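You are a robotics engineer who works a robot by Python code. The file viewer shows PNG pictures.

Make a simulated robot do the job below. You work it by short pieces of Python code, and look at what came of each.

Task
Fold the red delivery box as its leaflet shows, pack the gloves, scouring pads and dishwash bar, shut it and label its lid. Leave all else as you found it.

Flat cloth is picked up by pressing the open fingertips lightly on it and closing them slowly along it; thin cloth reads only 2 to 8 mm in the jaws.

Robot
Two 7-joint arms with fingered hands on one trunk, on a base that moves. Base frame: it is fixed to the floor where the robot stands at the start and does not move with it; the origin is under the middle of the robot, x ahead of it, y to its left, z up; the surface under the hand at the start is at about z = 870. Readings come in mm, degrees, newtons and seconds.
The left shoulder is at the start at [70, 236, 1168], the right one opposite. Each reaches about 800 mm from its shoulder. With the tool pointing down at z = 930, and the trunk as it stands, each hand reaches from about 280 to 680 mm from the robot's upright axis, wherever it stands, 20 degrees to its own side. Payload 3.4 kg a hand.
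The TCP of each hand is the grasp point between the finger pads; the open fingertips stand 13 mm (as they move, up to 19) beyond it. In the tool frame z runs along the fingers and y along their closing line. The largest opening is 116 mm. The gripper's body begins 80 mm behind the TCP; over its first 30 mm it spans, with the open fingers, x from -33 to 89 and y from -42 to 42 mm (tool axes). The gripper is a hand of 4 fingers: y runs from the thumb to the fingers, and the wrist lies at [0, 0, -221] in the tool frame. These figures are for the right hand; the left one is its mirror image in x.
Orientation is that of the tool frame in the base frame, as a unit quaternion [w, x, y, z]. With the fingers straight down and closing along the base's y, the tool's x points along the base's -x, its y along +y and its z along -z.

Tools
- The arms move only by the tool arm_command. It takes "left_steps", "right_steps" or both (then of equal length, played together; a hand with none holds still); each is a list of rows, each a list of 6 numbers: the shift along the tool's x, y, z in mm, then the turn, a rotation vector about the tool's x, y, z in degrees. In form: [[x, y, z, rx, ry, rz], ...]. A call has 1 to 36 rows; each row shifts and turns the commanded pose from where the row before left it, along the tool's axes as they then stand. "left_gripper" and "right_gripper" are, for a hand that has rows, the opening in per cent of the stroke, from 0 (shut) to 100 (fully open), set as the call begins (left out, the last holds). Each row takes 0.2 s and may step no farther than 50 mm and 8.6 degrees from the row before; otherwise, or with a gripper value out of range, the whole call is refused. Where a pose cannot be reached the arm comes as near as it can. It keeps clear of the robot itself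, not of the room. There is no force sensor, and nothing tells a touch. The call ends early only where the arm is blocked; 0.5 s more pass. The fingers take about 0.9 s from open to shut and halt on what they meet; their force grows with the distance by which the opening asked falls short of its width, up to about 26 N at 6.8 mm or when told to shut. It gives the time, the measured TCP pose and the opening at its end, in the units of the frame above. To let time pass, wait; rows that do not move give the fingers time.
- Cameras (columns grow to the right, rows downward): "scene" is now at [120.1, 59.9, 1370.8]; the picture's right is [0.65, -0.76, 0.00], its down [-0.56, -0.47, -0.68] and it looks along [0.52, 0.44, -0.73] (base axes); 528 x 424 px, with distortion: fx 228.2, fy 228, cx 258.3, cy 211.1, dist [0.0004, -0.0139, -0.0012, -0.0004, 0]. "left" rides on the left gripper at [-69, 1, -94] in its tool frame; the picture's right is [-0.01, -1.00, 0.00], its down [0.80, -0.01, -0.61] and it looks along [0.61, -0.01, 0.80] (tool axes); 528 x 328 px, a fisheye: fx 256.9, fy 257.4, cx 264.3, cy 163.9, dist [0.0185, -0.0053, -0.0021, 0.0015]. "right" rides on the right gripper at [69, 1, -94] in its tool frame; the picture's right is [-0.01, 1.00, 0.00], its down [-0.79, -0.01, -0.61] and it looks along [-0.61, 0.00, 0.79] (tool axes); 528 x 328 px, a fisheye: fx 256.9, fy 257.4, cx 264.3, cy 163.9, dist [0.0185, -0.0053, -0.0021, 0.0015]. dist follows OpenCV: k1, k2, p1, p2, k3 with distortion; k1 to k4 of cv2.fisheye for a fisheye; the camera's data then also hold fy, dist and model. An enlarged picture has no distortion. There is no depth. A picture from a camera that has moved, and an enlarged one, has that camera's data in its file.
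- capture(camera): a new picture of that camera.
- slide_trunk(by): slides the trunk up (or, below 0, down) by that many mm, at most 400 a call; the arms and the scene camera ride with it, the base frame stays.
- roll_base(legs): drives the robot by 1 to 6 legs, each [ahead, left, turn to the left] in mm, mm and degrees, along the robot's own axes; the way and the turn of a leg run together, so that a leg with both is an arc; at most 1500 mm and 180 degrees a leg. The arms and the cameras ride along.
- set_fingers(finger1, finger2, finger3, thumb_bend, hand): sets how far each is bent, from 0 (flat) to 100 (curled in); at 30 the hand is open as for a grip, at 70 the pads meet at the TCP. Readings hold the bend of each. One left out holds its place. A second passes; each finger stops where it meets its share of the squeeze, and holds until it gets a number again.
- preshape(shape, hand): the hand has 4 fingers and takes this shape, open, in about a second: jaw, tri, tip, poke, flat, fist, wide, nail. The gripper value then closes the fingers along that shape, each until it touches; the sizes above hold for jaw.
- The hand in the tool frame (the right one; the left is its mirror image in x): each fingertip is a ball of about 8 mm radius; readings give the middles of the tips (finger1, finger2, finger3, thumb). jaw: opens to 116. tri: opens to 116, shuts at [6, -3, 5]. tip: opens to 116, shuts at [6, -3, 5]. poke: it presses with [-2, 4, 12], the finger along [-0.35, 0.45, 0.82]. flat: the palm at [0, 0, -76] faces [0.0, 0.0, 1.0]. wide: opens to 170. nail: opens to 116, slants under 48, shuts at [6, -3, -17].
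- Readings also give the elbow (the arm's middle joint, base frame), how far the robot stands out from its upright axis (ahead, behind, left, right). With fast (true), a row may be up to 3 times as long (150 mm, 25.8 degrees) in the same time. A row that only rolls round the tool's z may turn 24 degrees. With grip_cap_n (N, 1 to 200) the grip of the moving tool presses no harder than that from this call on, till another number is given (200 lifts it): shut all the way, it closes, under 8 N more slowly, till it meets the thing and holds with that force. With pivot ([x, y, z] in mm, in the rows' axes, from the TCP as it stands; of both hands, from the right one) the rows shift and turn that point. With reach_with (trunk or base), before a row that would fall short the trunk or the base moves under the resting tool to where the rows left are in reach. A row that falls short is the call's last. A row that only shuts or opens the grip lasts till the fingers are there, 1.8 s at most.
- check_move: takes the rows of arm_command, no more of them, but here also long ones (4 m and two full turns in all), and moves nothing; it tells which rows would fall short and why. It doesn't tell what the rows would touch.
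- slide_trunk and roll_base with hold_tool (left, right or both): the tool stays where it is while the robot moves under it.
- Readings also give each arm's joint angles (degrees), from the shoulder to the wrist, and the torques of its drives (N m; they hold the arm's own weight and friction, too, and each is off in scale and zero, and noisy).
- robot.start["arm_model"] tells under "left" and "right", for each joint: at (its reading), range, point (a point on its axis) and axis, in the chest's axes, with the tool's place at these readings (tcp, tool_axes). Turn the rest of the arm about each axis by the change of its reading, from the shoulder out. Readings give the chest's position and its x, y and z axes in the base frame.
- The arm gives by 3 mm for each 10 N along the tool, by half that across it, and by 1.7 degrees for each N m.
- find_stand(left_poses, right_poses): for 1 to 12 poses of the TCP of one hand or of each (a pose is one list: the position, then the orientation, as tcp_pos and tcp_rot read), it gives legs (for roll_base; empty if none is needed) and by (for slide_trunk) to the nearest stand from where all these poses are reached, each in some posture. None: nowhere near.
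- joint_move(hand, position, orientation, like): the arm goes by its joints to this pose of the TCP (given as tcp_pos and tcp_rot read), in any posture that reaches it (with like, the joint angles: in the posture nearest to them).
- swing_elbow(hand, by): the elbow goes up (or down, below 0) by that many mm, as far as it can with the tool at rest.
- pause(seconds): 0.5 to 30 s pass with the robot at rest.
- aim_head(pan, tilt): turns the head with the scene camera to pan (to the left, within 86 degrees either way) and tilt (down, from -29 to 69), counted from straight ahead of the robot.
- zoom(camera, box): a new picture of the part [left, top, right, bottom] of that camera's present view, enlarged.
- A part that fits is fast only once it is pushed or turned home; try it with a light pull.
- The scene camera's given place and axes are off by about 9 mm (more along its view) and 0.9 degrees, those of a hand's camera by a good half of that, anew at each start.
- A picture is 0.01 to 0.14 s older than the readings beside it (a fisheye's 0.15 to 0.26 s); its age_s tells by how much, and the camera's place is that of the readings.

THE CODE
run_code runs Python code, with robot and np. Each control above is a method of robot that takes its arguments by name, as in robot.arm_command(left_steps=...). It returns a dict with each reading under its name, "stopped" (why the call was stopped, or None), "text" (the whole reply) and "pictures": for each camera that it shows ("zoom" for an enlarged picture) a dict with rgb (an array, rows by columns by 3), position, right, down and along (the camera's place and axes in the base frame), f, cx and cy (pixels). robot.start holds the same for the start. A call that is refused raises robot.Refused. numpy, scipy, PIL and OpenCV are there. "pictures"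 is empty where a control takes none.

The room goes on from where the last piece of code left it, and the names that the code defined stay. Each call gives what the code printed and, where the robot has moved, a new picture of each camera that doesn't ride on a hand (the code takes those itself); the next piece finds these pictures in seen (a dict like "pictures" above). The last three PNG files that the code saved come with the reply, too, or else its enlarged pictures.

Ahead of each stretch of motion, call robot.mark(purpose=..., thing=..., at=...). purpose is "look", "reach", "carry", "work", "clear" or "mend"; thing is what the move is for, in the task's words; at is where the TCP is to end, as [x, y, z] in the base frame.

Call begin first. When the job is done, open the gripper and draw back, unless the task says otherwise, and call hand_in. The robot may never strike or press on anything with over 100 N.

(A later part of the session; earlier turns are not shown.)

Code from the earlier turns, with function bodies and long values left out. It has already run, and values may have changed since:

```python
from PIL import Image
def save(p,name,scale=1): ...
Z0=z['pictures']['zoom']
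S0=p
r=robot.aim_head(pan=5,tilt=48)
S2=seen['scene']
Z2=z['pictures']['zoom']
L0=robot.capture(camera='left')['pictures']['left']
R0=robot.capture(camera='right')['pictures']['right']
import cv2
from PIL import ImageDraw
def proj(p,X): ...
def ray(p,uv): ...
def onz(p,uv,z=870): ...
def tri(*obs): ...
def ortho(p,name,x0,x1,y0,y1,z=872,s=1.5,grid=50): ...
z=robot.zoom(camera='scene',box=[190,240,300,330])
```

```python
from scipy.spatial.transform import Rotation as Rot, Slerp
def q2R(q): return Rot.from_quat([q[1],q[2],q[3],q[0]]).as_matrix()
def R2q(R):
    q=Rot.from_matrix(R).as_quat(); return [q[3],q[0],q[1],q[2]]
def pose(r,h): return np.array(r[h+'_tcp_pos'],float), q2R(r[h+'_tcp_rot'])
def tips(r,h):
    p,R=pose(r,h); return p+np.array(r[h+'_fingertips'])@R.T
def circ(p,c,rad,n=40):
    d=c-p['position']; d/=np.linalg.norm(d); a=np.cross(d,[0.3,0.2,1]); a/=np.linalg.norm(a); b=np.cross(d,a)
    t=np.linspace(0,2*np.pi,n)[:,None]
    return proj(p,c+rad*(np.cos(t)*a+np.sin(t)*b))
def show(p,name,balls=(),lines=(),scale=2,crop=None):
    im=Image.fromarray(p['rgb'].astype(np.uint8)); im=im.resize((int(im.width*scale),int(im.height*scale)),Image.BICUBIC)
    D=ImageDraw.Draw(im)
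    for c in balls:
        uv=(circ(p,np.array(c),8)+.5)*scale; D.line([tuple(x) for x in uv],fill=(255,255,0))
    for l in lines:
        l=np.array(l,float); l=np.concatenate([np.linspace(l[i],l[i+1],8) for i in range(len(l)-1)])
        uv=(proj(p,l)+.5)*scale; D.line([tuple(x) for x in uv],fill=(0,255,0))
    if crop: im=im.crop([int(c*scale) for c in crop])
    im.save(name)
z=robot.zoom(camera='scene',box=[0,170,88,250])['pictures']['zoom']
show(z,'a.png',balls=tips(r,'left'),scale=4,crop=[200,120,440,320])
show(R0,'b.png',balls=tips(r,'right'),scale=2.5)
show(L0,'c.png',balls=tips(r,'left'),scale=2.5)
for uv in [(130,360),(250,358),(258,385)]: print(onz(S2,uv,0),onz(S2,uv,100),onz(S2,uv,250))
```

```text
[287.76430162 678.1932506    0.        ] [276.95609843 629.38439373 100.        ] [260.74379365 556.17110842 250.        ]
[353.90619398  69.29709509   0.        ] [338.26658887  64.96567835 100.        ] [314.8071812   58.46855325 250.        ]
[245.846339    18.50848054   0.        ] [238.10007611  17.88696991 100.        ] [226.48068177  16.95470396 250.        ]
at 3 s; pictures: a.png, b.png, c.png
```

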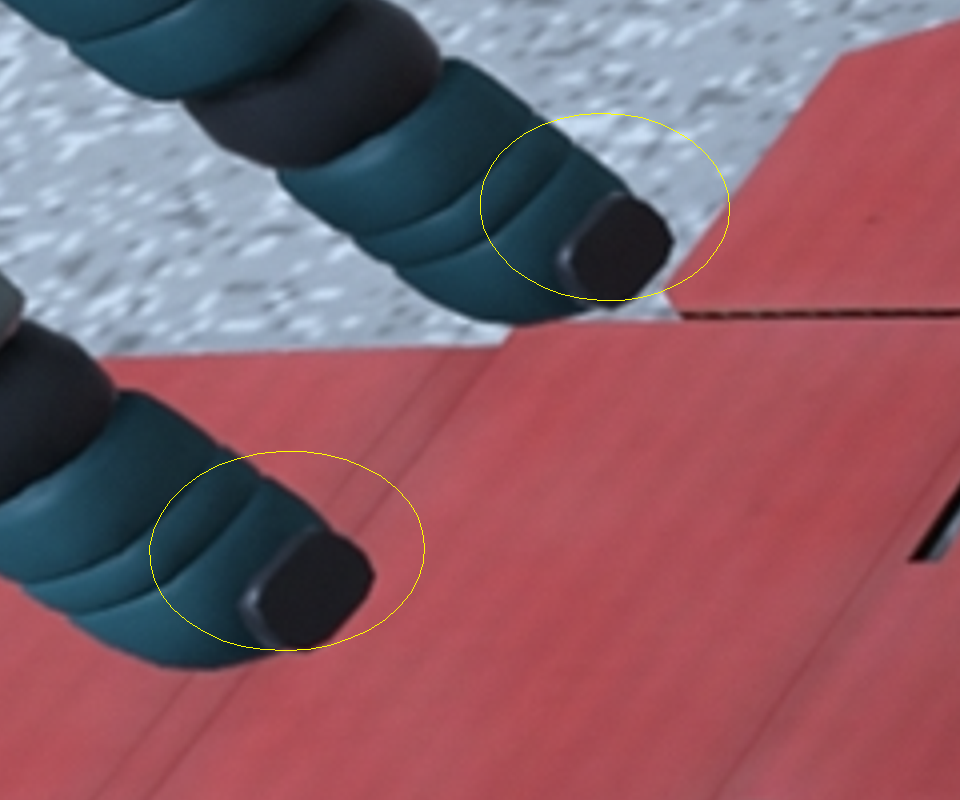

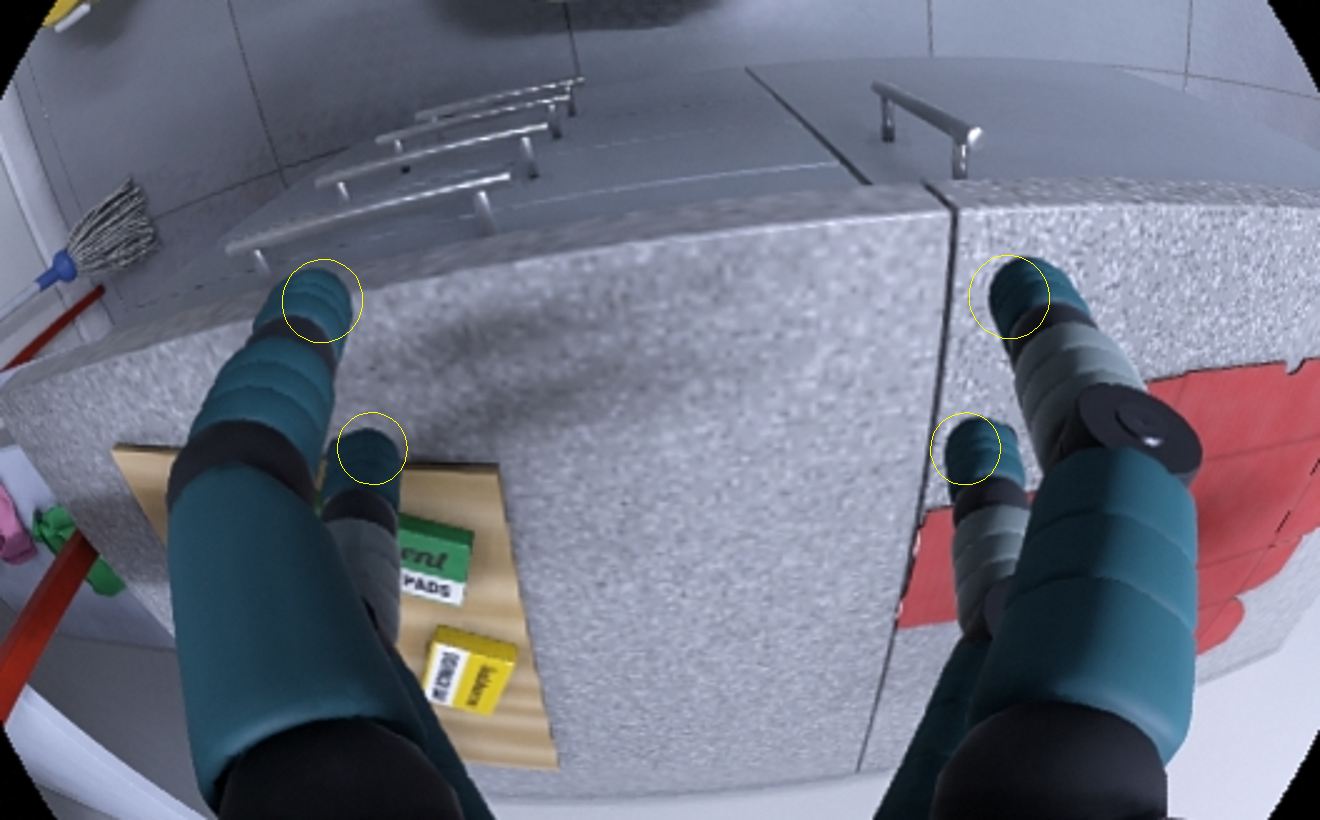

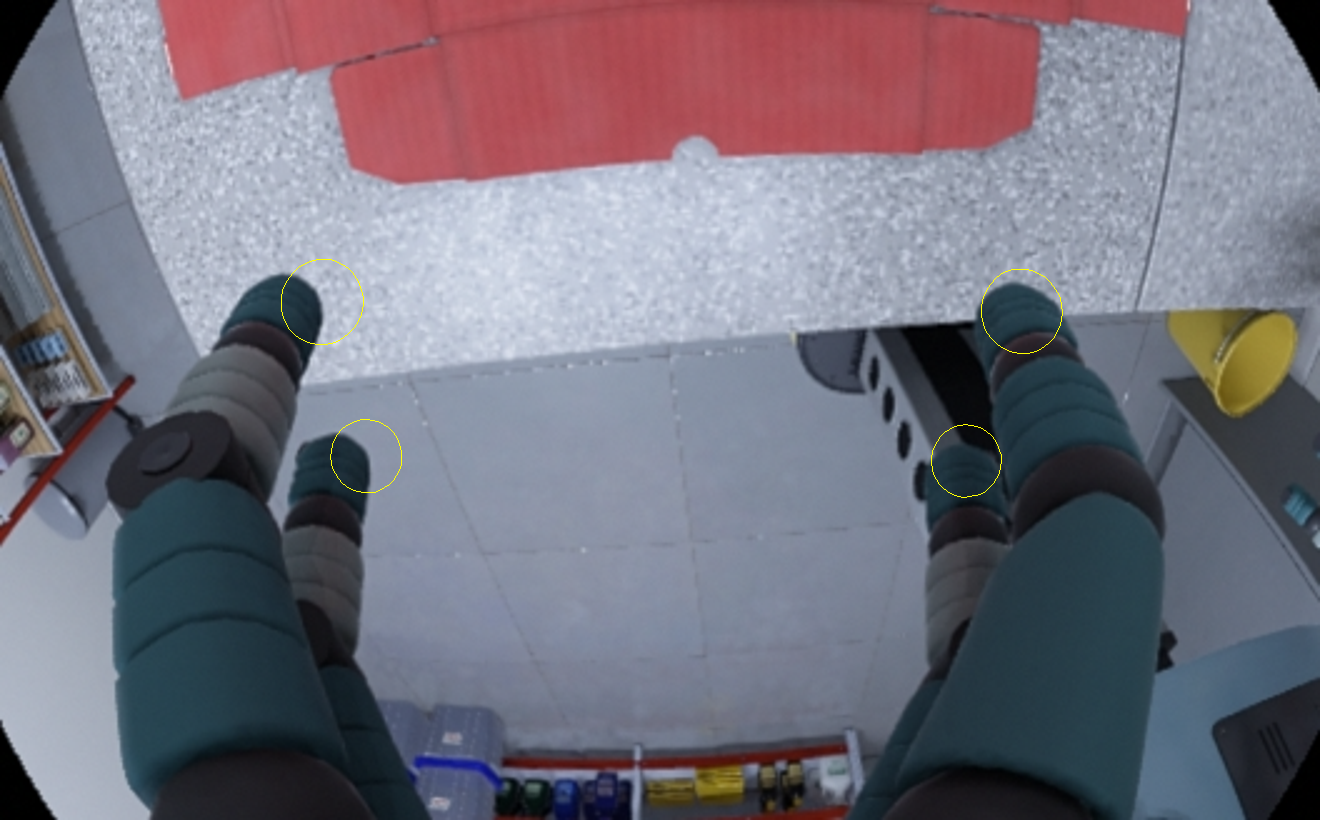

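```python
LOG=[]  # (camera, picture, readings)
LOG+= [('scene',S0,robot.start),('scene',S2,r),('left',L0,r),('right',R0,r)]
rA=r
robot.mark(purpose='reach',thing='red delivery box',at=[255,478,1014])
r=robot.roll_base(legs=[[-4,409,5.8]])
print(r['text'])
```

```text
clock: 6.0
left_tcp_pos: [299.9, 896.9, 1083.3]
left_tcp_rot: [0.0, -0.05, 0.999, 0.0]
left_width: 115.8
left_shape: jaw
left_bend: [30.0, 30.0, 30.0, 30.0]
left_fingertips: [[-19.0, 65.3, 5.7], [18.5, 65.9, 5.0], [18.9, -66.0, 5.2], [-19.1, -66.2, 4.6]]
left_joint angles: [17.4, 113.4, -8.5, 106.2, 114.3, -93.1, 101.7]
left_joint torques: [4.18, 11.09, 5.46, -2.38, -0.11, 0.01, 0.02]
left_elbow: [-6.2, 901.6, 1274.8]
right_tcp_pos: [253.9, 472.3, 1011.9]
right_tcp_rot: [-0.002, -0.049, 0.999, 0.0]
right_width: 116.2
right_shape: jaw
right_bend: [30.0, 30.0, 30.0, 30.0]
right_fingertips: [[18.5, 65.3, 5.2], [-19.1, 66.2, 4.9], [-18.7, -65.6, 5.6], [18.4, -65.8, 5.2]]
right_joint angles: [90.9, 10.0, -78.2, 117.0, 96.3, -100.2, 17.7]
right_joint torques: [10.36, 0.86, 7.34, -0.9, -0.04, 0.05, 0.15]
right_elbow: [343.2, 187.1, 1179.4]
trunk travel left (down, up): [-675.0, 265.0]
robot x, y, heading: [-22.6, 407.0, 5.9]
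stands out: [466.0, 263.0, 556.0, 320.0]
chest position: [-20.3, 409.4, 1168.9]
chest axes: [[0.9951, 0.0984, -0.0023], [-0.0984, 0.9951, -0.0002], [0.0023, 0.0004, 1.0]]
head pan, tilt: [5.0, 47.9]
at 6 s; pictures: scene
```

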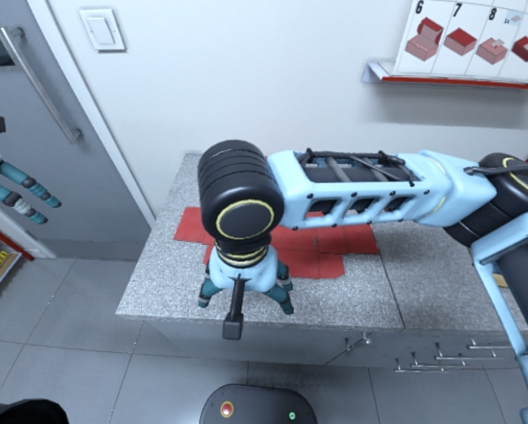

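```python
def snap(rr,cams=('scene','left','right')):
    out={}
    for c in cams:
        out[c]=robot.capture(camera=c)['pictures'][c]; LOG.append((c,out[c],rr))
    return out
P1=snap(r); rB=r
ZT=870.; BO=np.array([496.,460.]); BA=5.7
def RB(): return Rot.from_euler('z',BA,degrees=True).as_matrix()
def W(u,v=None,z=None):
    if v is None: u,v,z=u
    return np.array([BO[0],BO[1],ZT])+RB()@np.array([u,v,z],float)
def Bx(X): return (np.asarray(X)-np.array([BO[0],BO[1],ZT]))@RB()
def unit(a): a=np.array(a,float); return a/np.linalg.norm(a)
def ori(z,y):
    z=unit(z); y=np.array(y,float); y=unit(y-z*(y@z)); return RB()@np.stack([np.cross(y,z),y,z],1)
def sd(a): return np.sin(np.radians(a))
def cd(a): return np.cos(np.radians(a))
def at(pt,R,off): return (W(pt)-R@np.array(off,float),R)   # tool point 'off' placed at box point pt
CMD={h:pose(r,h) for h in ('left','right')}
def sample(start,wps,step,ang,n=None,ease=True):
    P=[start]+list(wps)
    L=[max(np.linalg.norm(P[i+1][0]-P[i][0])/step,np.degrees(Rot.from_matrix(P[i][1].T@P[i+1][1]).magnitude())/ang,1e-6) for i in range(len(wps))]
    T=np.concatenate([[0],np.cumsum(L)])
    need=int(np.ceil(T[-1]*(1.2 if ease and T[-1]>3 else 1)-1e-6)); need=max(need,1)
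    if n is None: return need
    s=np.arange(1,n+1)/n
    if ease and T[-1]>3:
        a=1/6.; vm=1/(1-a)
        s=np.where(s<a,vm*s*s/(2*a),np.where(s>1-a,1-vm*(1-s)**2/(2*a),vm*(s-a/2)))
    sl=Slerp(T,Rot.from_matrix([p[1] for p in P]))
    t=np.clip(s*T[-1],0,T[-1])
    pos=np.stack([np.interp(t,T,[p[0][k] for p in P]) for k in range(3)],1)
    return list(zip(pos,sl(t).as_matrix()))
def torows(start,ps):
    rows=[]; p,R=start
    for q,Q in ps:
        rows.append([float(x) for x in np.concatenate([R.T@(q-p),np.degrees(Rot.from_matrix(R.T@Q).as_rotvec())])]); p,R=q,Q
    return rows
def plan(left=None,right=None,step=40,ang=8,ease=True,nmin=1):
    T={h:(w if isinstance(w,list) else [w]) for h,w in (('left',left),('right',right)) if w is not None}
    n=max([nmin]+[sample(CMD[h],T[h],step,ang,None,ease) for h in T])
    return {h:sample(CMD[h],T[h],step,ang,n,ease) for h in T}
def check(left=None,right=None,**k):
    P=plan(left,right,**k)
    n=len(list(P.values())[0])
    if n>36:
        idx=np.unique(np.round(np.linspace(0,n-1,36)).astype(int)); P={h:[P[h][i] for i in idx] for h in P}
    o=robot.check_move(**{h+'_steps':torows(CMD[h],P[h]) for h in P}); print(n,'rows:',o['text']); return o
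def rep(rr,hs=('left','right')):
    for h in hs:
        p,R=pose(rr,h); e=Bx(p)-Bx(CMD[h][0]); ea=np.degrees(Rot.from_matrix(R@CMD[h][1].T).as_rotvec())@RB()
        print(h,'tcp',Bx(p).round(1),'err',e.round(1),ea.round(1),'w',rr[h+'_width'],'bend',rr[h+'_bend'],'\n   tips',Bx(tips(rr,h)).round(1).tolist(),'\n   q',rr[h+'_joint angles'],'tau',rr[h+'_joint torques'])
def go(left=None,right=None,lg=None,rg=None,step=40,ang=8,ease=True,nmin=1,quiet=False,**kw):
    global r
    P=plan(left,right,step,ang,ease,nmin)
    n=len(list(P.values())[0])
    for i in range(0,n,36):
        a={h+'_steps':torows(CMD[h],P[h][i:i+36]) for h in P}
        if lg is not None and i==0: a['left_gripper']=lg
        if rg is not None and i==0: a['right_gripper']=rg
        r=robot.arm_command(**a,**kw)
        for h in P: CMD[h]=P[h][min(i+36,n)-1]
        if r['stopped']:
            print('STOPPED',r['stopped']); print(r['text']); break
    if not quiet: print('t',r['clock'],'rows',n); rep(r,list(P))
    return r
TH=58
Rh=ori([sd(TH),0,-cd(TH)],[-cd(TH),0,-sd(TH)])
Rl=ori([0,0,-1],[0,1,0])
check(left=at([25,50,60],Rl,[0,0,0]),right=at([-170,-75,45],Rh,[0,66,5]))
save(P1['right'],'a.png',2)
```

```text
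16 rows: right hand would fall short: row 14, 15 (row 14: joint 4 at its end (1 is at the shoulder); short by 6.0 mm and 4.0 degrees; the last pose is in reach with the trunk moved by 50.0 mm; with reach_with the robot looks for a place from which the rows are in reach)
left fingertips at the last pose, as now bent (base frame): [[526.0, 579.0, 925.0], [488.0, 576.0, 925.0], [502.0, 444.0, 925.0], [540.0, 448.0, 925.0]]
right fingertips at the last pose, as now bent (base frame): [[335.0, 350.0, 917.0], [331.0, 388.0, 917.0], [400.0, 395.0, 1029.0], [404.0, 357.0, 1029.0]]
at 6 s; pictures: scene, a.png
```

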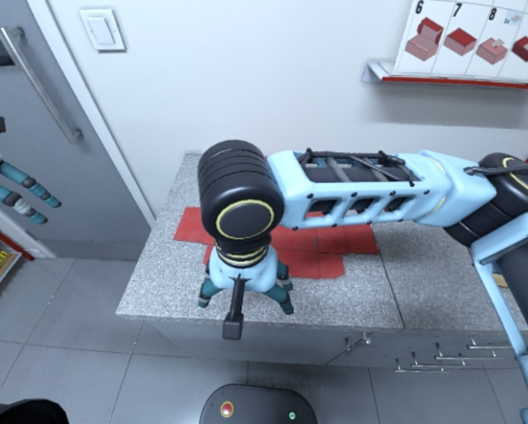

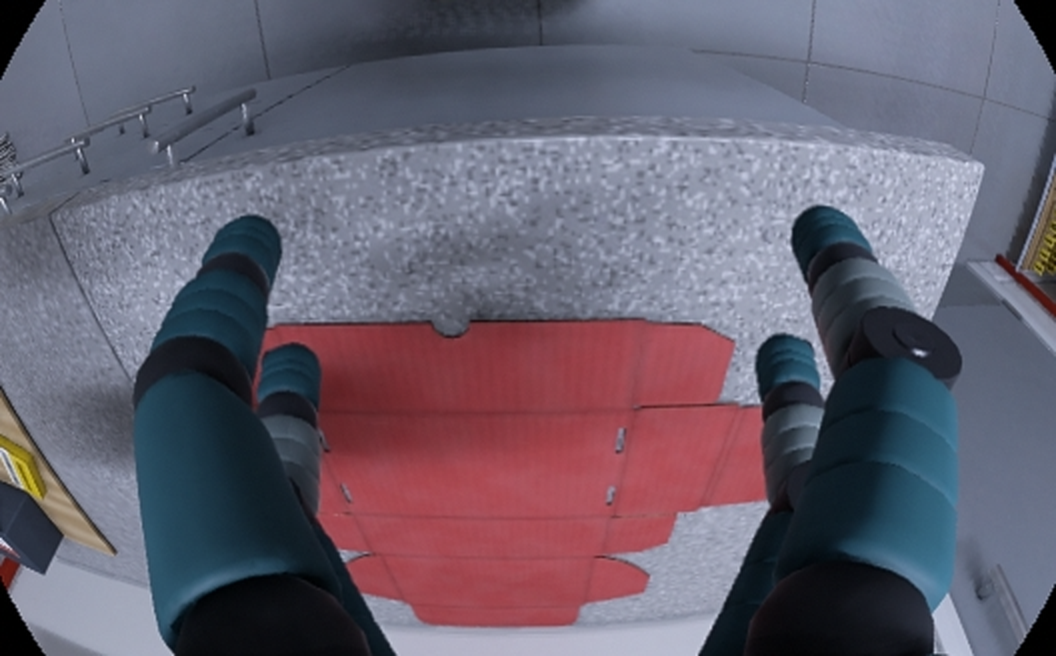

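```python
robot.mark(purpose='reach',thing='front wall of the red delivery box',at=[float(x) for x in at([-165,-75,40],Rh,[0,66,5])[0]])
r=robot.slide_trunk(by=100)
CMD={h:pose(r,h) for h in ('left','right')}
P2=snap(r)
o=check(left=at([25,50,60],Rl,[0,0,0]),right=at([-165,-75,40],Rh,[0,66,5]))
if 'short' not in o['text']:
    go(left=at([25,50,60],Rl,[0,0,0]),right=at([-165,-75,40],Rh,[0,66,5]),lg=55,rg=100)
    P3=snap(r); save(P3['left'],'a.png',2); save(P3['right'],'b.png',2)
```

```text
16 rows: every row is in reach
left fingertips at the last pose, as now bent (base frame): [[527.0, 580.0, 926.0], [490.0, 576.0, 926.0], [503.0, 445.0, 926.0], [541.0, 448.0, 926.0]]
right fingertips at the last pose, as now bent (base frame): [[341.0, 349.0, 911.0], [337.0, 386.0, 911.0], [406.0, 393.0, 1023.0], [410.0, 356.0, 1023.0]]
t 13.9 rows 16
left tcp [24.3 51.4 60.7] err [-0.7  1.4  0.7] [-0.  -0.1  0. ] w 63.7 bend [48.0, 48.0, 48.0, 48.0] 
   tips [[43.2, 91.0, 55.7], [5.2, 92.2, 56.0], [5.4, 11.3, 56.0], [43.3, 11.7, 55.8]] 
   q [69.8, 12.1, -79.1, 63.3, 69.4, -86.6, 140.1] tau [10.59, -0.58, 4.94, 2.87, -0.08, -0.06, 0.07]
right tcp [-134.3  -76.2   99.9] err [-0.1 -1.2  1.3] [0.1 0.1 0.1] w 116.2 bend [30.0, 30.0, 30.0, 30.0] 
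   tips [[-164.7, -94.7, 41.8], [-165.4, -57.1, 41.3], [-94.7, -57.5, 152.5], [-94.9, -94.6, 152.8]] 
   q [106.3, -2.6, -143.2, 135.4, 28.1, -93.7, -22.8] tau [9.35, 1.91, 4.55, 0.48, -0.37, -0.56, 0.09]
at 14 s; pictures: scene, a.png, b.png
```

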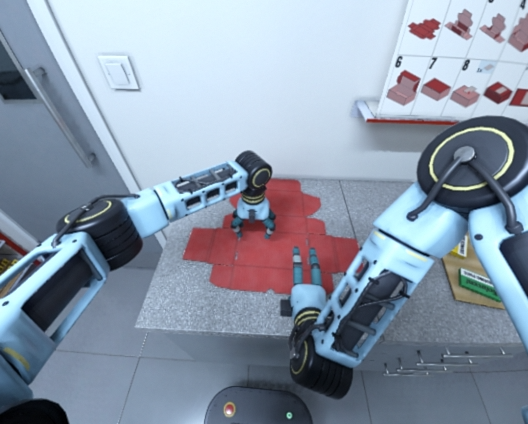

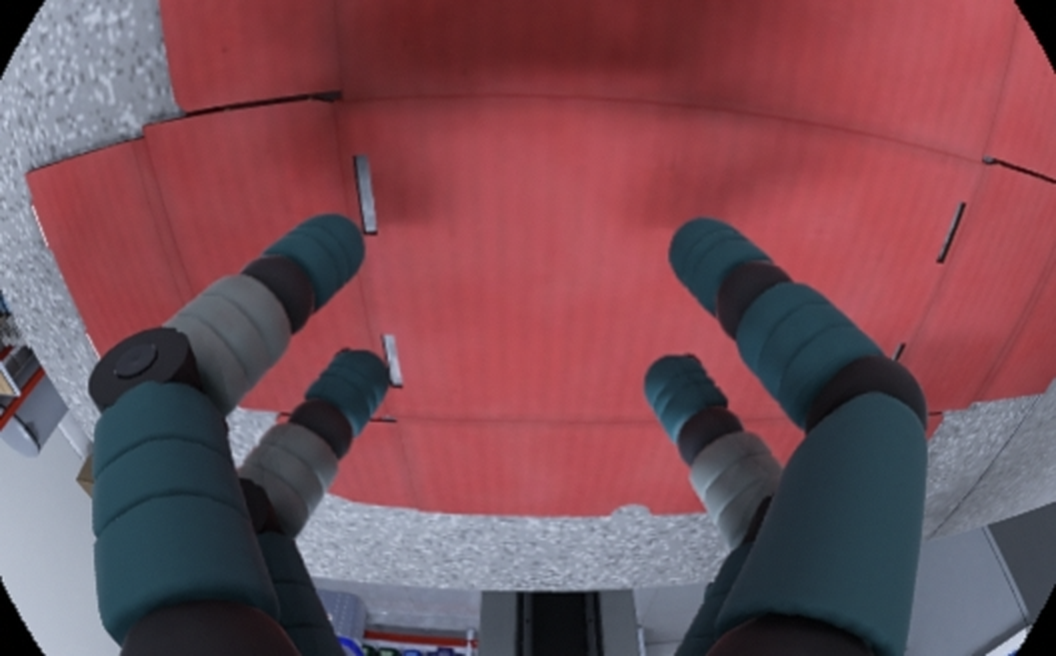

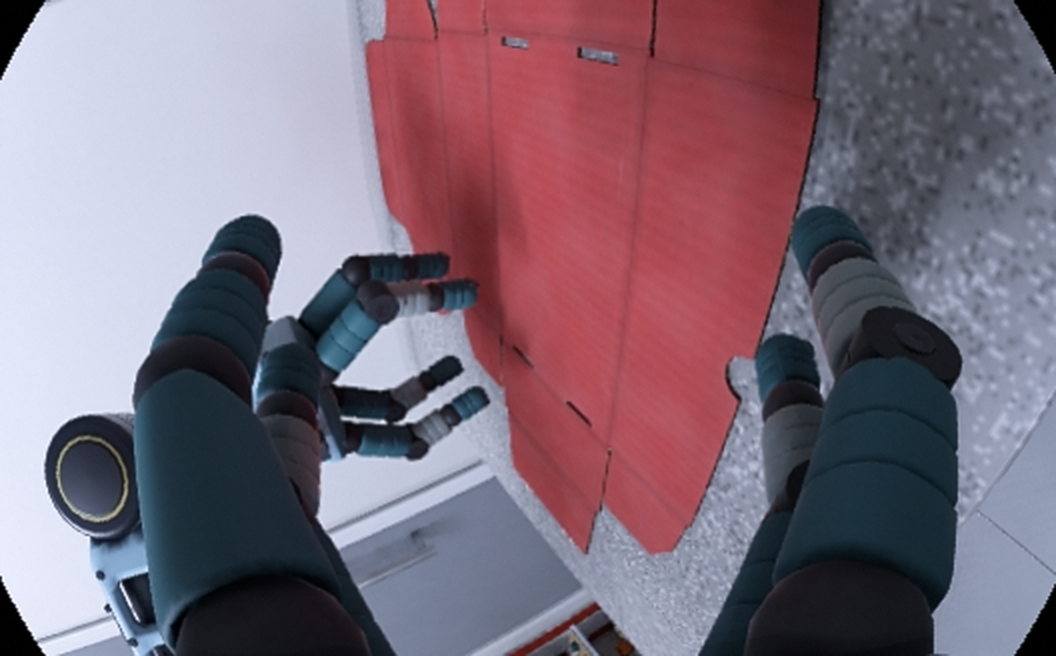

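```python
from scipy.optimize import least_squares
Z3=robot.zoom(camera='scene',box=[170,160,370,320])['pictures']['zoom']
rC=r
PICS=[('scene',Z0),('scene',Z2),('scene',Z3),('scene',P1['scene']),('left',L0),('right',R0),('right',P1['right']),('right',P2['right']),('left',P3['left']),('right',P3['right'])]
CAL={c:np.zeros(6) for c in ('scene','left','right')}
def cal(p,c,x=None):
    x=CAL[c] if x is None else x
    M=np.stack([p['right'],p['down'],p['along']],1)
    U,_,Vt=np.linalg.svd(M); M=U@Vt
    q=dict(p); q['position']=p['position']+M@x[:3]
    M2=M@Rot.from_rotvec(np.radians(x[3:6])).as_matrix()
    q['right'],q['down'],q['along']=M2.T
    return q
def orth(p,z,x0=200,x1=900,y0=-100,y1=820):
    xs=np.arange(x0,x1); ys=np.arange(y0,y1)
    X=np.stack(np.broadcast_arrays(xs[:,None].astype(float),ys[None,:].astype(float),np.array(float(z))),-1)
    uv=proj(p,X).astype(np.float32)
    h,w=p['rgb'].shape[:2]
    ok=(uv[...,0]>2)&(uv[...,0]<w-3)&(uv[...,1]>2)&(uv[...,1]<h-3)&(((X-p['position'])@p['along'])>0)
    res=np.minimum(np.linalg.norm(np.gradient(uv,axis=0),axis=-1),np.linalg.norm(np.gradient(uv,axis=1),axis=-1))
    g=p['rgb'].astype(np.float32)[...,1]
    im=cv2.remap(np.log(g+10),uv[...,0],uv[...,1],cv2.INTER_CUBIC)
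    im=cv2.GaussianBlur(im,(0,0),1.2)-cv2.GaussianBlur(im,(0,0),6)
    return im,ok&(res>0.45),uv
def matches(pics,z,srch=16,half=16):
    O=[orth(cal(p,c),z) for c,p in pics]; M=[]
    for i in range(len(O)):
        for j in range(i+1,len(O)):
            for a in range(40,660,24):
                for b in range(40,880,24):
                    if not(O[i][1][a-half:a+half+1:8,b-half:b+half+1:8].all() and O[j][1][a-half:a+half+1:8,b-half:b+half+1:8].all()): continue
                    T=O[i][0][a-half:a+half+1,b-half:b+half+1]
                    if T.std()<0.01: continue
                    gx,gy=np.gradient(T); ev=np.linalg.eigvalsh([[np.sum(gx*gx),np.sum(gx*gy)],[np.sum(gx*gy),np.sum(gy*gy)]])
                    if ev[0]<0.3*ev[1]: continue
                    S=O[j][0][a-half-srch:a+half+srch+1,b-half-srch:b+half+srch+1]
                    C=cv2.matchTemplate(S,T,cv2.TM_CCOEFF_NORMED); k=np.unravel_index(C.argmax(),C.shape)
                    if C[k]<0.68 or min(k)==0 or max(k)==2*srch: continue
                    d=[k[0]-srch+0.5*(C[k[0]-1,k[1]]-C[k[0]+1,k[1]])/(C[k[0]-1,k[1]]-2*C[k]+C[k[0]+1,k[1]]), k[1]-srch+0.5*(C[k[0],k[1]-1]-C[k[0],k[1]+1])/(C[k[0],k[1]-1]-2*C[k]+C[k[0],k[1]+1])]
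                    Xa=np.array([200+a,-100+b,z]); Xb=Xa+[d[0],d[1],0]
                    pi,pj=cal(pics[i][1],pics[i][0]),cal(pics[j][1],pics[j][0])
                    Mi=np.stack([pi['right'],pi['down'],pi['along']]); Mj=np.stack([pj['right'],pj['down'],pj['along']])
                    M.append((i,j,Mi@(Xa-pi['position']),Mj@(Xb-pj['position']),d))
    return M
M=matches(PICS,871)
from collections import defaultdict
D=defaultdict(list)
for m in M: D[(m[0],m[1])].append(m[4])
for k,v in D.items(): print(k,len(v),np.median(v,0).round(1),np.std(v,0).round(1))
save(Z3,'a.png',2)
```

```text
(0, 1) 216 [ 0.9 -0.2] [0.5 0.6]
(0, 2) 129 [ 4.3 -3.4] [0.6 1.8]
(0, 3) 9 [4.8 0.1] [0.1 0.7]
(0, 4) 88 [-0.  -4.7] [2.2 2.7]
(0, 5) 12 [-0.1 -1.1] [1.7 0.3]
(0, 6) 65 [ 4.1 -8. ] [2.  3.2]
(0, 7) 81 [ 4.3 -5.1] [0.9 1.5]
(0, 8) 21 [-11.2  -5.9] [4.8 5.5]
(0, 9) 40 [ 0.9 -8.3] [1.6 0.6]
(1, 2) 96 [ 3.2 -3.4] [0.8 1.7]
(1, 4) 55 [-1.5 -5.5] [2.7 3. ]
(1, 5) 3 [-2.1 -0. ] [0.2 0.1]
(1, 6) 41 [ 4.9 -7.9] [1.6 4.1]
(1, 7) 47 [ 4.4 -5.1] [0.9 2. ]
(1, 8) 25 [-10.8  -5. ] [4.3 5.4]
(1, 9) 45 [ 0.4 -7.7] [1.3 0.7]
(2, 4) 46 [-2.7 -0.6] [1.8 1.8]
(2, 6) 36 [ 0.  -5.5] [2.1 1.4]
(2, 7) 51 [-0.2 -2.2] [0.9 1.2]
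(2, 8) 23 [-8.5 -2.8] [3.5 6.2]
(2, 9) 34 [-3.1 -3.9] [2.5 3.2]
(3, 4) 7 [-5.1 -2. ] [1.8 4.1]
(3, 5) 22 [-4.7 -4.2] [1.2 2.6]
(3, 6) 14 [-0.4 -9. ] [2.1 5.3]
(3, 7) 14 [-0.4 -6. ] [1.7 2.6]
(4, 5) 4 [0.6 5.6] [0.7 0.5]
(4, 6) 49 [ 3.3 -4.5] [2.3 2.5]
(4, 7) 72 [ 3.2 -1.1] [2.7 2.5]
(4, 8) 7 [-14.5  -1. ] [0.9 1.9]
(4, 9) 6 [ 0.3 -1.8] [1.  0.8]
(5, 6) 4 [  6.2 -10.6] [0.1 0.6]
(5, 7) 7 [ 6.2 -6.1] [0.1 0.6]
(6, 7) 75 [0.3 3.1] [1. 2.]
(6, 9) 15 [-6.1  2.4] [0.7 1.4]
(7, 8) 1 [-12.6  -7.5] [0. 0.]
(7, 9) 21 [-5.4 -0.8] [1.6 2. ]
(8, 9) 19 [11.7 -0.8] [2.  1.6]
at 14 s; pictures: a.png
```

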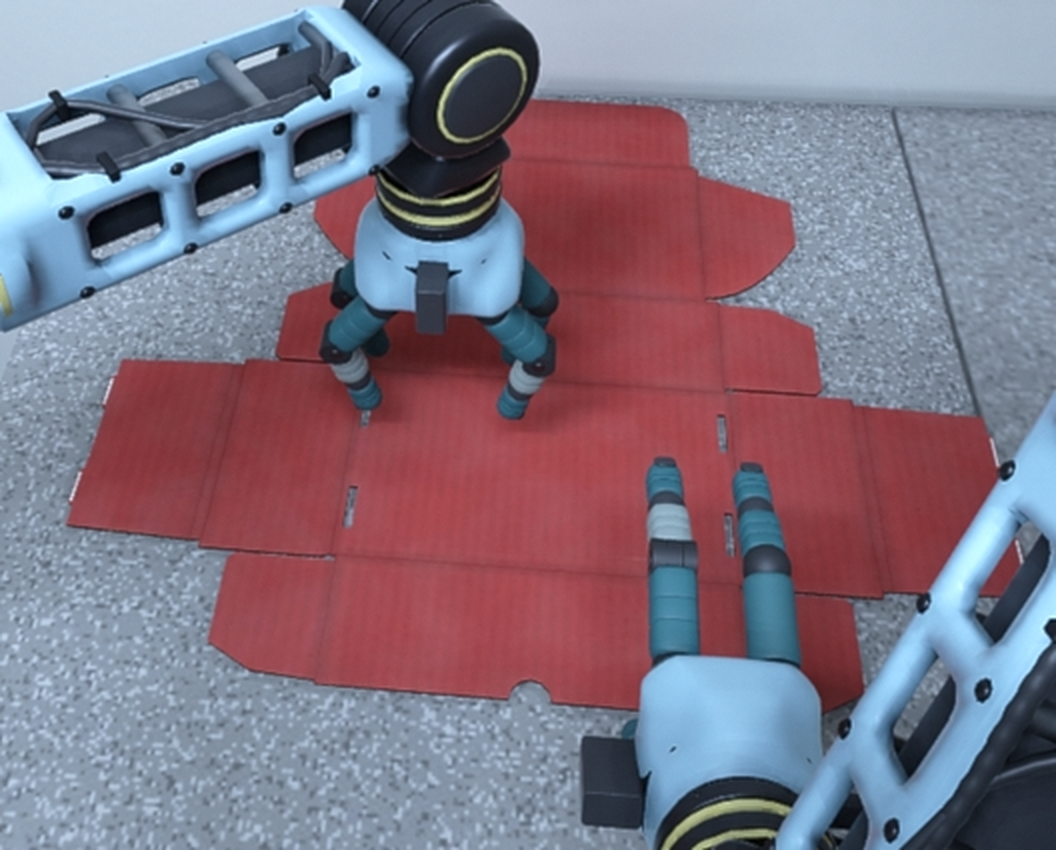

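```python
def pt(p,uv2,s=2): return ((uv2[0]+.5)/s-.5,(uv2[1]+.5)/s-.5)
def camray(p,uv):
    Mx=np.stack([p['right'],p['down'],p['along']]); return Mx@ray(p,uv)
tR=tips(rC,'right'); tL=tips(rC,'left'); tL0=tips(rA,'left')
KN=[]  # known points: picture index, cam ray, world point, sigma
for i,uv in zip(range(4),[(823,237),(785,362),(292,371),(250,246)]): KN.append((9,camray(PICS[9][1],pt(None,uv)),tR[i],1.0))
for i,uv in zip(range(4),[(225,251),(266,376),(771,385),(812,259)]): KN.append((4,camray(PICS[4][1],pt(None,uv)),tL0[i],1.0))
for i,uv in zip(range(4),[(332,246),(362,376),(671,382),(702,250)]): KN.append((8,camray(PICS[8][1],pt(None,uv)),tL[i],1.0))
for i,uv in zip(range(4),[(447,368),(474,399),(464,294),(437,265)]): KN.append((9,camray(PICS[9][1],pt(None,uv)),tL[i],1.5))
for X,uv in [(tL[1],(368,397)),(tL[2],(511,405)),(tR[2],(664,478)),(tR[3],(751,482))]: KN.append((2,camray(Z3,pt(None,uv)),X,1.5))
def solve(M,KN,PICS,x0=None):
    n=len(PICS); names=['scene','left','right']
    I=np.array([m[0] for m in M]); J=np.array([m[1] for m in M]); A=np.array([m[2] for m in M]); B=np.array([m[3] for m in M])
    cnt=defaultdict(int)
    for m in M: cnt[(m[0],m[1])]+=1
    w=np.array([1/np.sqrt(max(cnt[(m[0],m[1])],10)/10) for m in M])
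    def f(x):
        Ps=[];Ms=[]
        for k,(c,p) in enumerate(PICS):
            ci=names.index(c); q=cal(p,c,x[6*ci:6*ci+6]+x[19+6*k:25+6*k]); Ps.append(q['position']); Ms.append(np.stack([q['right'],q['down'],q['along']],1))
        Ps=np.array(Ps);Ms=np.array(Ms); z=870+x[18]
        def hit(I,A):
            d=np.einsum('nij,nj->ni',Ms[I],A); return (Ps[I]+d*((z-Ps[I][:,2])/d[:,2])[:,None])[:,:2]
        res=[((hit(I,A)-hit(J,B))*w[:,None]/0.8).ravel()]
        for k,a,X,s in KN:
            d=Ms[k]@a; d/=np.linalg.norm(d); res.append(np.cross(X-Ps[k],d)/s)
        res.append(x[:18]/np.array([6,6,9,.7,.7,.7]+[3.5,3.5,5,.5,.5,.5]*2)); res.append([x[18]/8])
        res.append(x[19:]/np.tile([.6,.6,.6,.1,.1,.1],n))
        return np.concatenate(res)
    s=least_squares(f,np.zeros(19+6*n) if x0 is None else x0,loss='soft_l1',f_scale=1.5)
    cov=np.linalg.inv(s.jac.T@s.jac)
    for i,c in enumerate(names): CAL[c]=s.x[6*i:6*i+6]; print(c,CAL[c].round(2),np.sqrt(np.diag(cov))[6*i:6*i+6].round(2))
    print('z',870+s.x[18],np.sqrt(cov[18,18]),'med res',np.median(np.abs(s.fun[:2*len(M)]/np.repeat(w,2)*.8)))
    print('known',np.linalg.norm(s.fun[2*len(M):2*len(M)+3*len(KN)].reshape(-1,3),axis=1).round(1))
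    print(s.x[19:].reshape(-1,6).round(2))
    return s
s=solve(M,KN,PICS)
M=matches(PICS,870+s.x[18],srch=8); print(len(M))
s=solve(M,KN,PICS,s.x)
show(cal(P3['right'],'right'),'a.png',balls=list(tR)+list(tL),scale=2.5)
show(cal(P3['left'],'left'),'b.png',balls=list(tL),scale=2.5)
show(cal(Z3,'scene'),'c.png',balls=list(tR)+list(tL),scale=2.5)
```

```text
scene [-1.53 -6.05  1.54 -0.84  0.57  0.29] [0.78 0.89 1.02 0.09 0.08 0.09]
left [ 3.85 -3.63  5.88 -0.19  0.05 -0.5 ] [0.63 0.65 0.76 0.12 0.14 0.1 ]
right [-1.72  1.86  4.57  0.66  0.3   0.58] [0.6  0.61 0.66 0.12 0.09 0.08]
z 873.3855800349975 0.40800575780546877 med res 0.30164059867070137
known [1.7 1.4 1.5 0.8 2.  1.9 0.9 1.2 1.7 3.  0.8 0.4 1.3 1.  0.6 1.1 1.7 0.6
 0.3 0.4]
[[ 0.21 -0.77  0.07  0.04 -0.07  0.1 ]
 [-0.73  0.07 -0.2   0.   -0.04 -0.02]
 [-0.24  0.2  -0.02  0.01  0.08 -0.  ]
 [ 0.77  0.28  0.16 -0.07  0.05 -0.06]
 [-0.03  0.36 -0.6  -0.08 -0.13 -0.06]
 [ 0.19  0.32 -0.14 -0.01 -0.01  0.09]
 [ 1.18  0.62 -0.92  0.16  0.02 -0.02]
 [-1.77 -0.35  0.61  0.06 -0.13 -0.01]
 [ 0.12 -0.48  0.73  0.07  0.14  0.04]
 [-0.15 -0.5   0.35 -0.39  0.12 -0.02]]
1537
scene [-1.34 -7.    1.5  -0.92  0.55  0.25] [0.78 0.87 1.01 0.09 0.08 0.09]
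left [ 3.93 -3.87  6.13 -0.26  0.03 -0.51] [0.65 0.71 0.88 0.11 0.11 0.1 ]
right [-1.63  2.13  4.45  0.69  0.29  0.54] [0.61 0.58 0.64 0.11 0.09 0.08]
z 873.3596283589263 0.41513621781714505 med res 0.30239115527990634
known [2.1 1.8 1.8 0.8 2.  1.9 0.9 1.2 2.1 3.3 1.1 0.6 1.4 1.  0.5 1.1 1.7 0.6
 0.3 0.5]
[[ 0.32 -0.65  0.01  0.04 -0.08  0.12]
 [-0.59 -0.05 -0.22  0.01 -0.03 -0.04]
 [-0.42  0.15  0.06 -0.    0.1   0.01]
 [ 0.71  0.42  0.15 -0.08  0.02 -0.07]
 [-0.26  0.55 -0.85 -0.04 -0.06 -0.07]
 [ 0.24  0.33  0.05 -0.03 -0.01  0.07]
 [ 1.3   0.57 -0.65  0.21  0.02 -0.04]
 [-1.45 -0.49  0.79  0.08 -0.14 -0.04]
 [ 0.37 -0.72  1.07  0.03  0.07  0.05]
 [-0.26 -0.32 -0.06 -0.34  0.14  0.04]]
at 14 s; pictures: a.png, b.png, c.png
```

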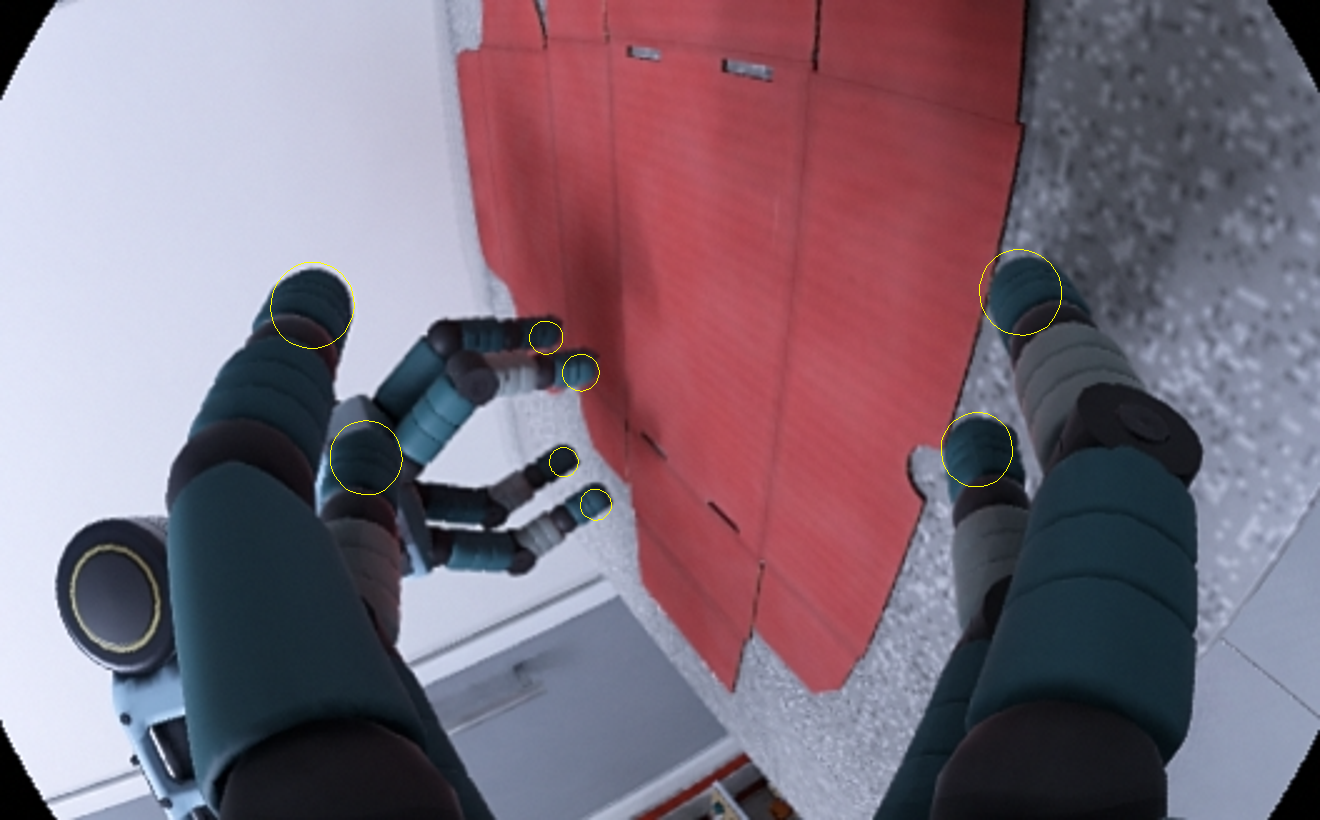

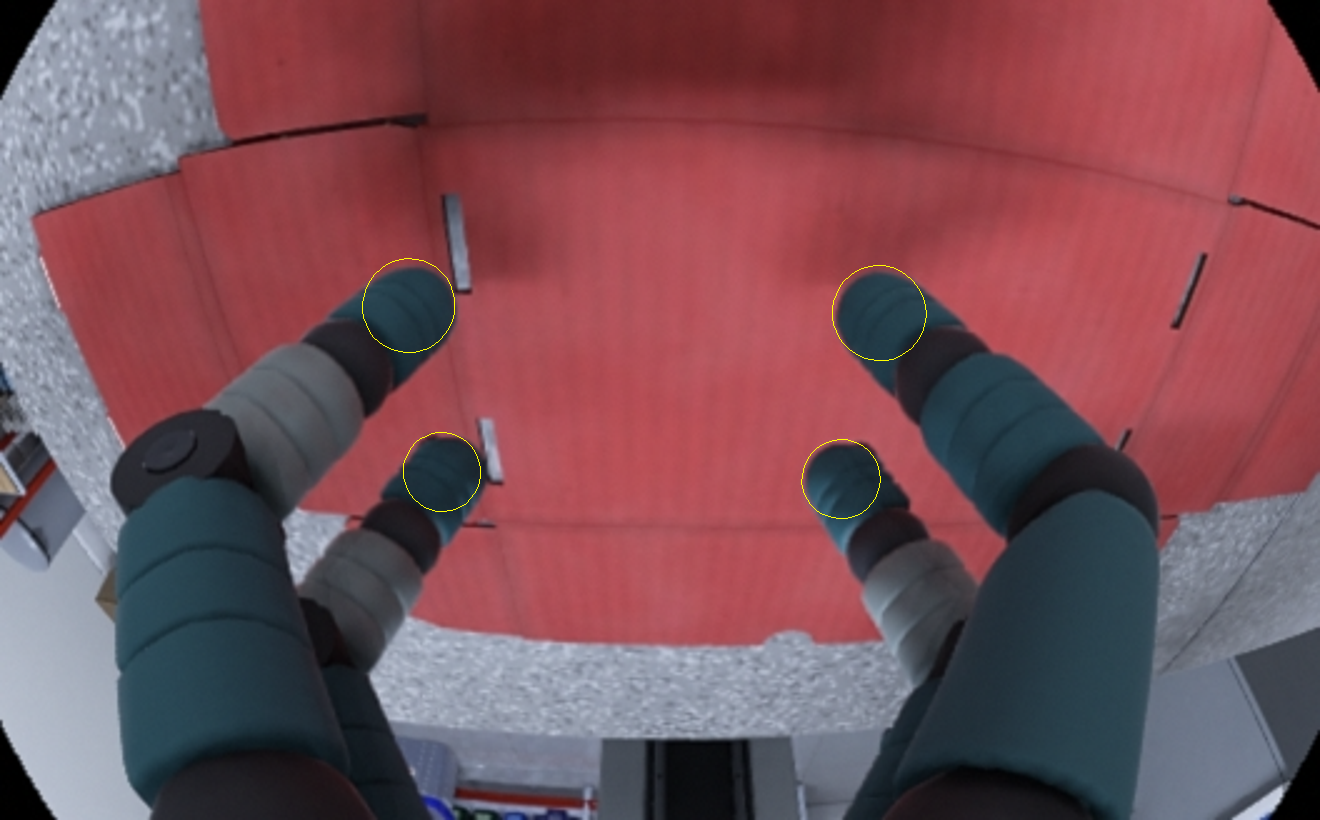

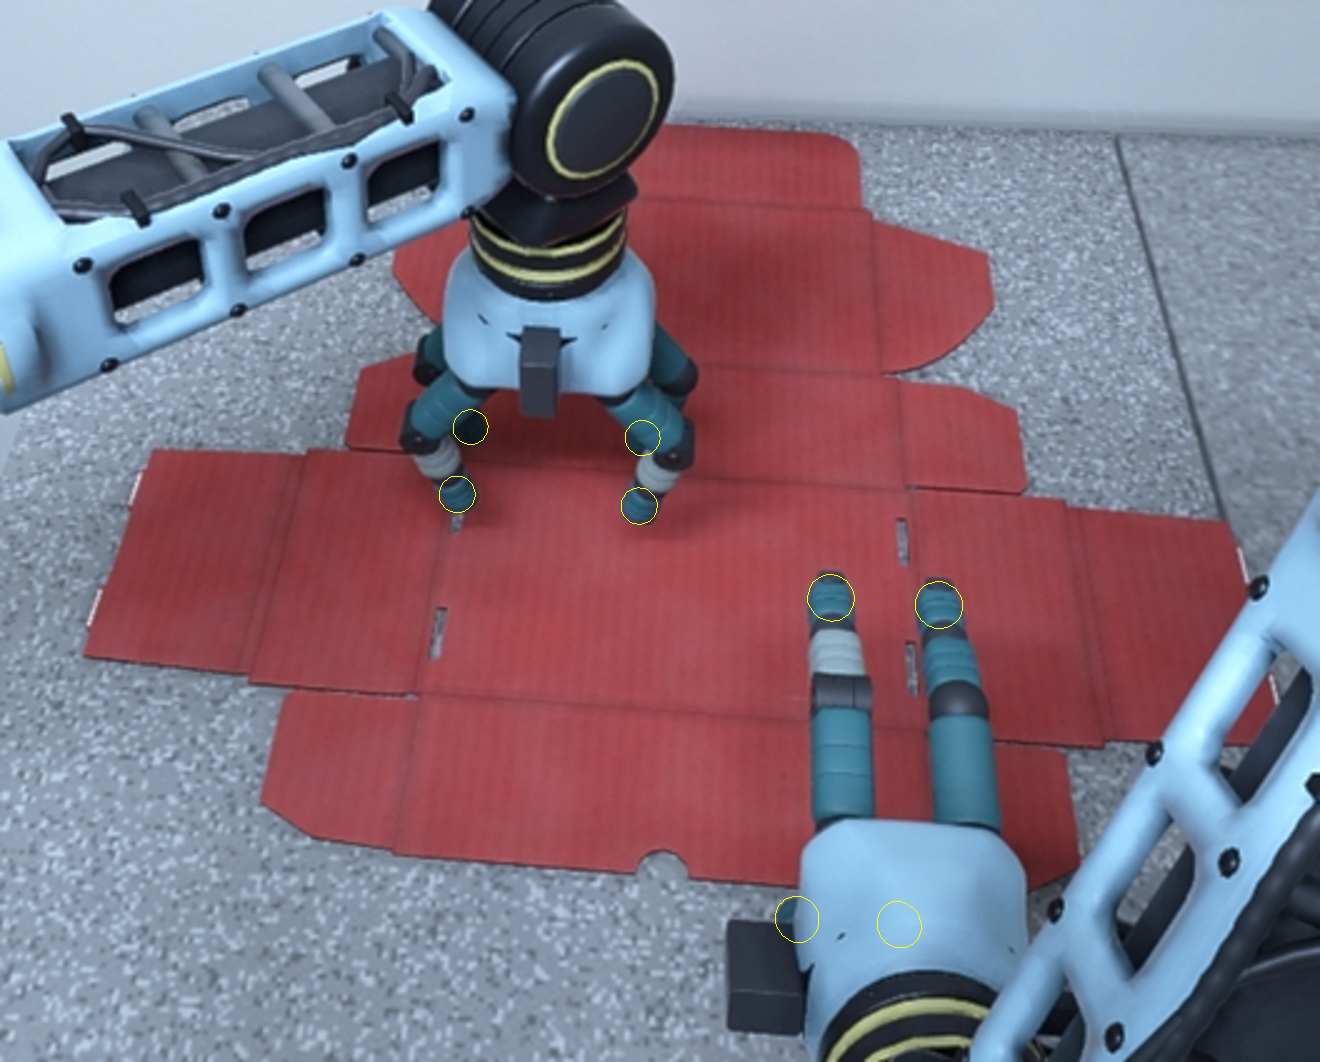

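```python
def borth(p,name,u0,u1,v0,v1,z=1.5,s=2,grid=20,lines=()):
    H=int((u1-u0)*s); Wd=int((v1-v0)*s)
    us=u1-(np.arange(H)+.5)/s; vs=v1-(np.arange(Wd)+.5)/s
    Xb=np.stack(np.broadcast_arrays(us[:,None],vs[None,:],np.array(float(z))),-1)
    X=Xb@RB().T+np.array([BO[0],BO[1],ZT])
    uv=proj(p,X).astype(np.float32)
    im=cv2.remap(p['rgb'].astype(np.uint8),uv[...,0],uv[...,1],cv2.INTER_CUBIC)
    I=Image.fromarray(im); D=ImageDraw.Draw(I,'RGBA')
    if grid:
        for x in range(int(np.ceil(u0/grid))*grid,int(u1)+1,grid):
            D.line([0,(u1-x)*s,Wd,(u1-x)*s],fill=(255,255,0,45)); D.text((2,(u1-x)*s),str(x),fill=(255,255,0,255))
        for y in range(int(np.ceil(v0/grid))*grid,int(v1)+1,grid):
            D.line([(v1-y)*s,0,(v1-y)*s,H],fill=(255,255,0,45)); D.text(((v1-y)*s+2,2),str(y),fill=(255,255,0,255))
    for l in lines: D.line([((v1-q[1])*s,(u1-q[0])*s) for q in l],fill=(0,255,0,200))
    if name: I.save(name)
    return im
ZT=872.5
borth(cal(Z2,'scene'),'a.png',-160,360,-290,290,s=2,grid=50)
borth(cal(Z3,'scene'),'b.png',-160,360,-290,290,s=2,grid=50)
z=robot.zoom(camera='right',box=[170,115,258,215])['pictures']['zoom']; save(z,'c.png',2.5)
```

```text
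at 14 s; pictures: a.png, b.png, c.png
```

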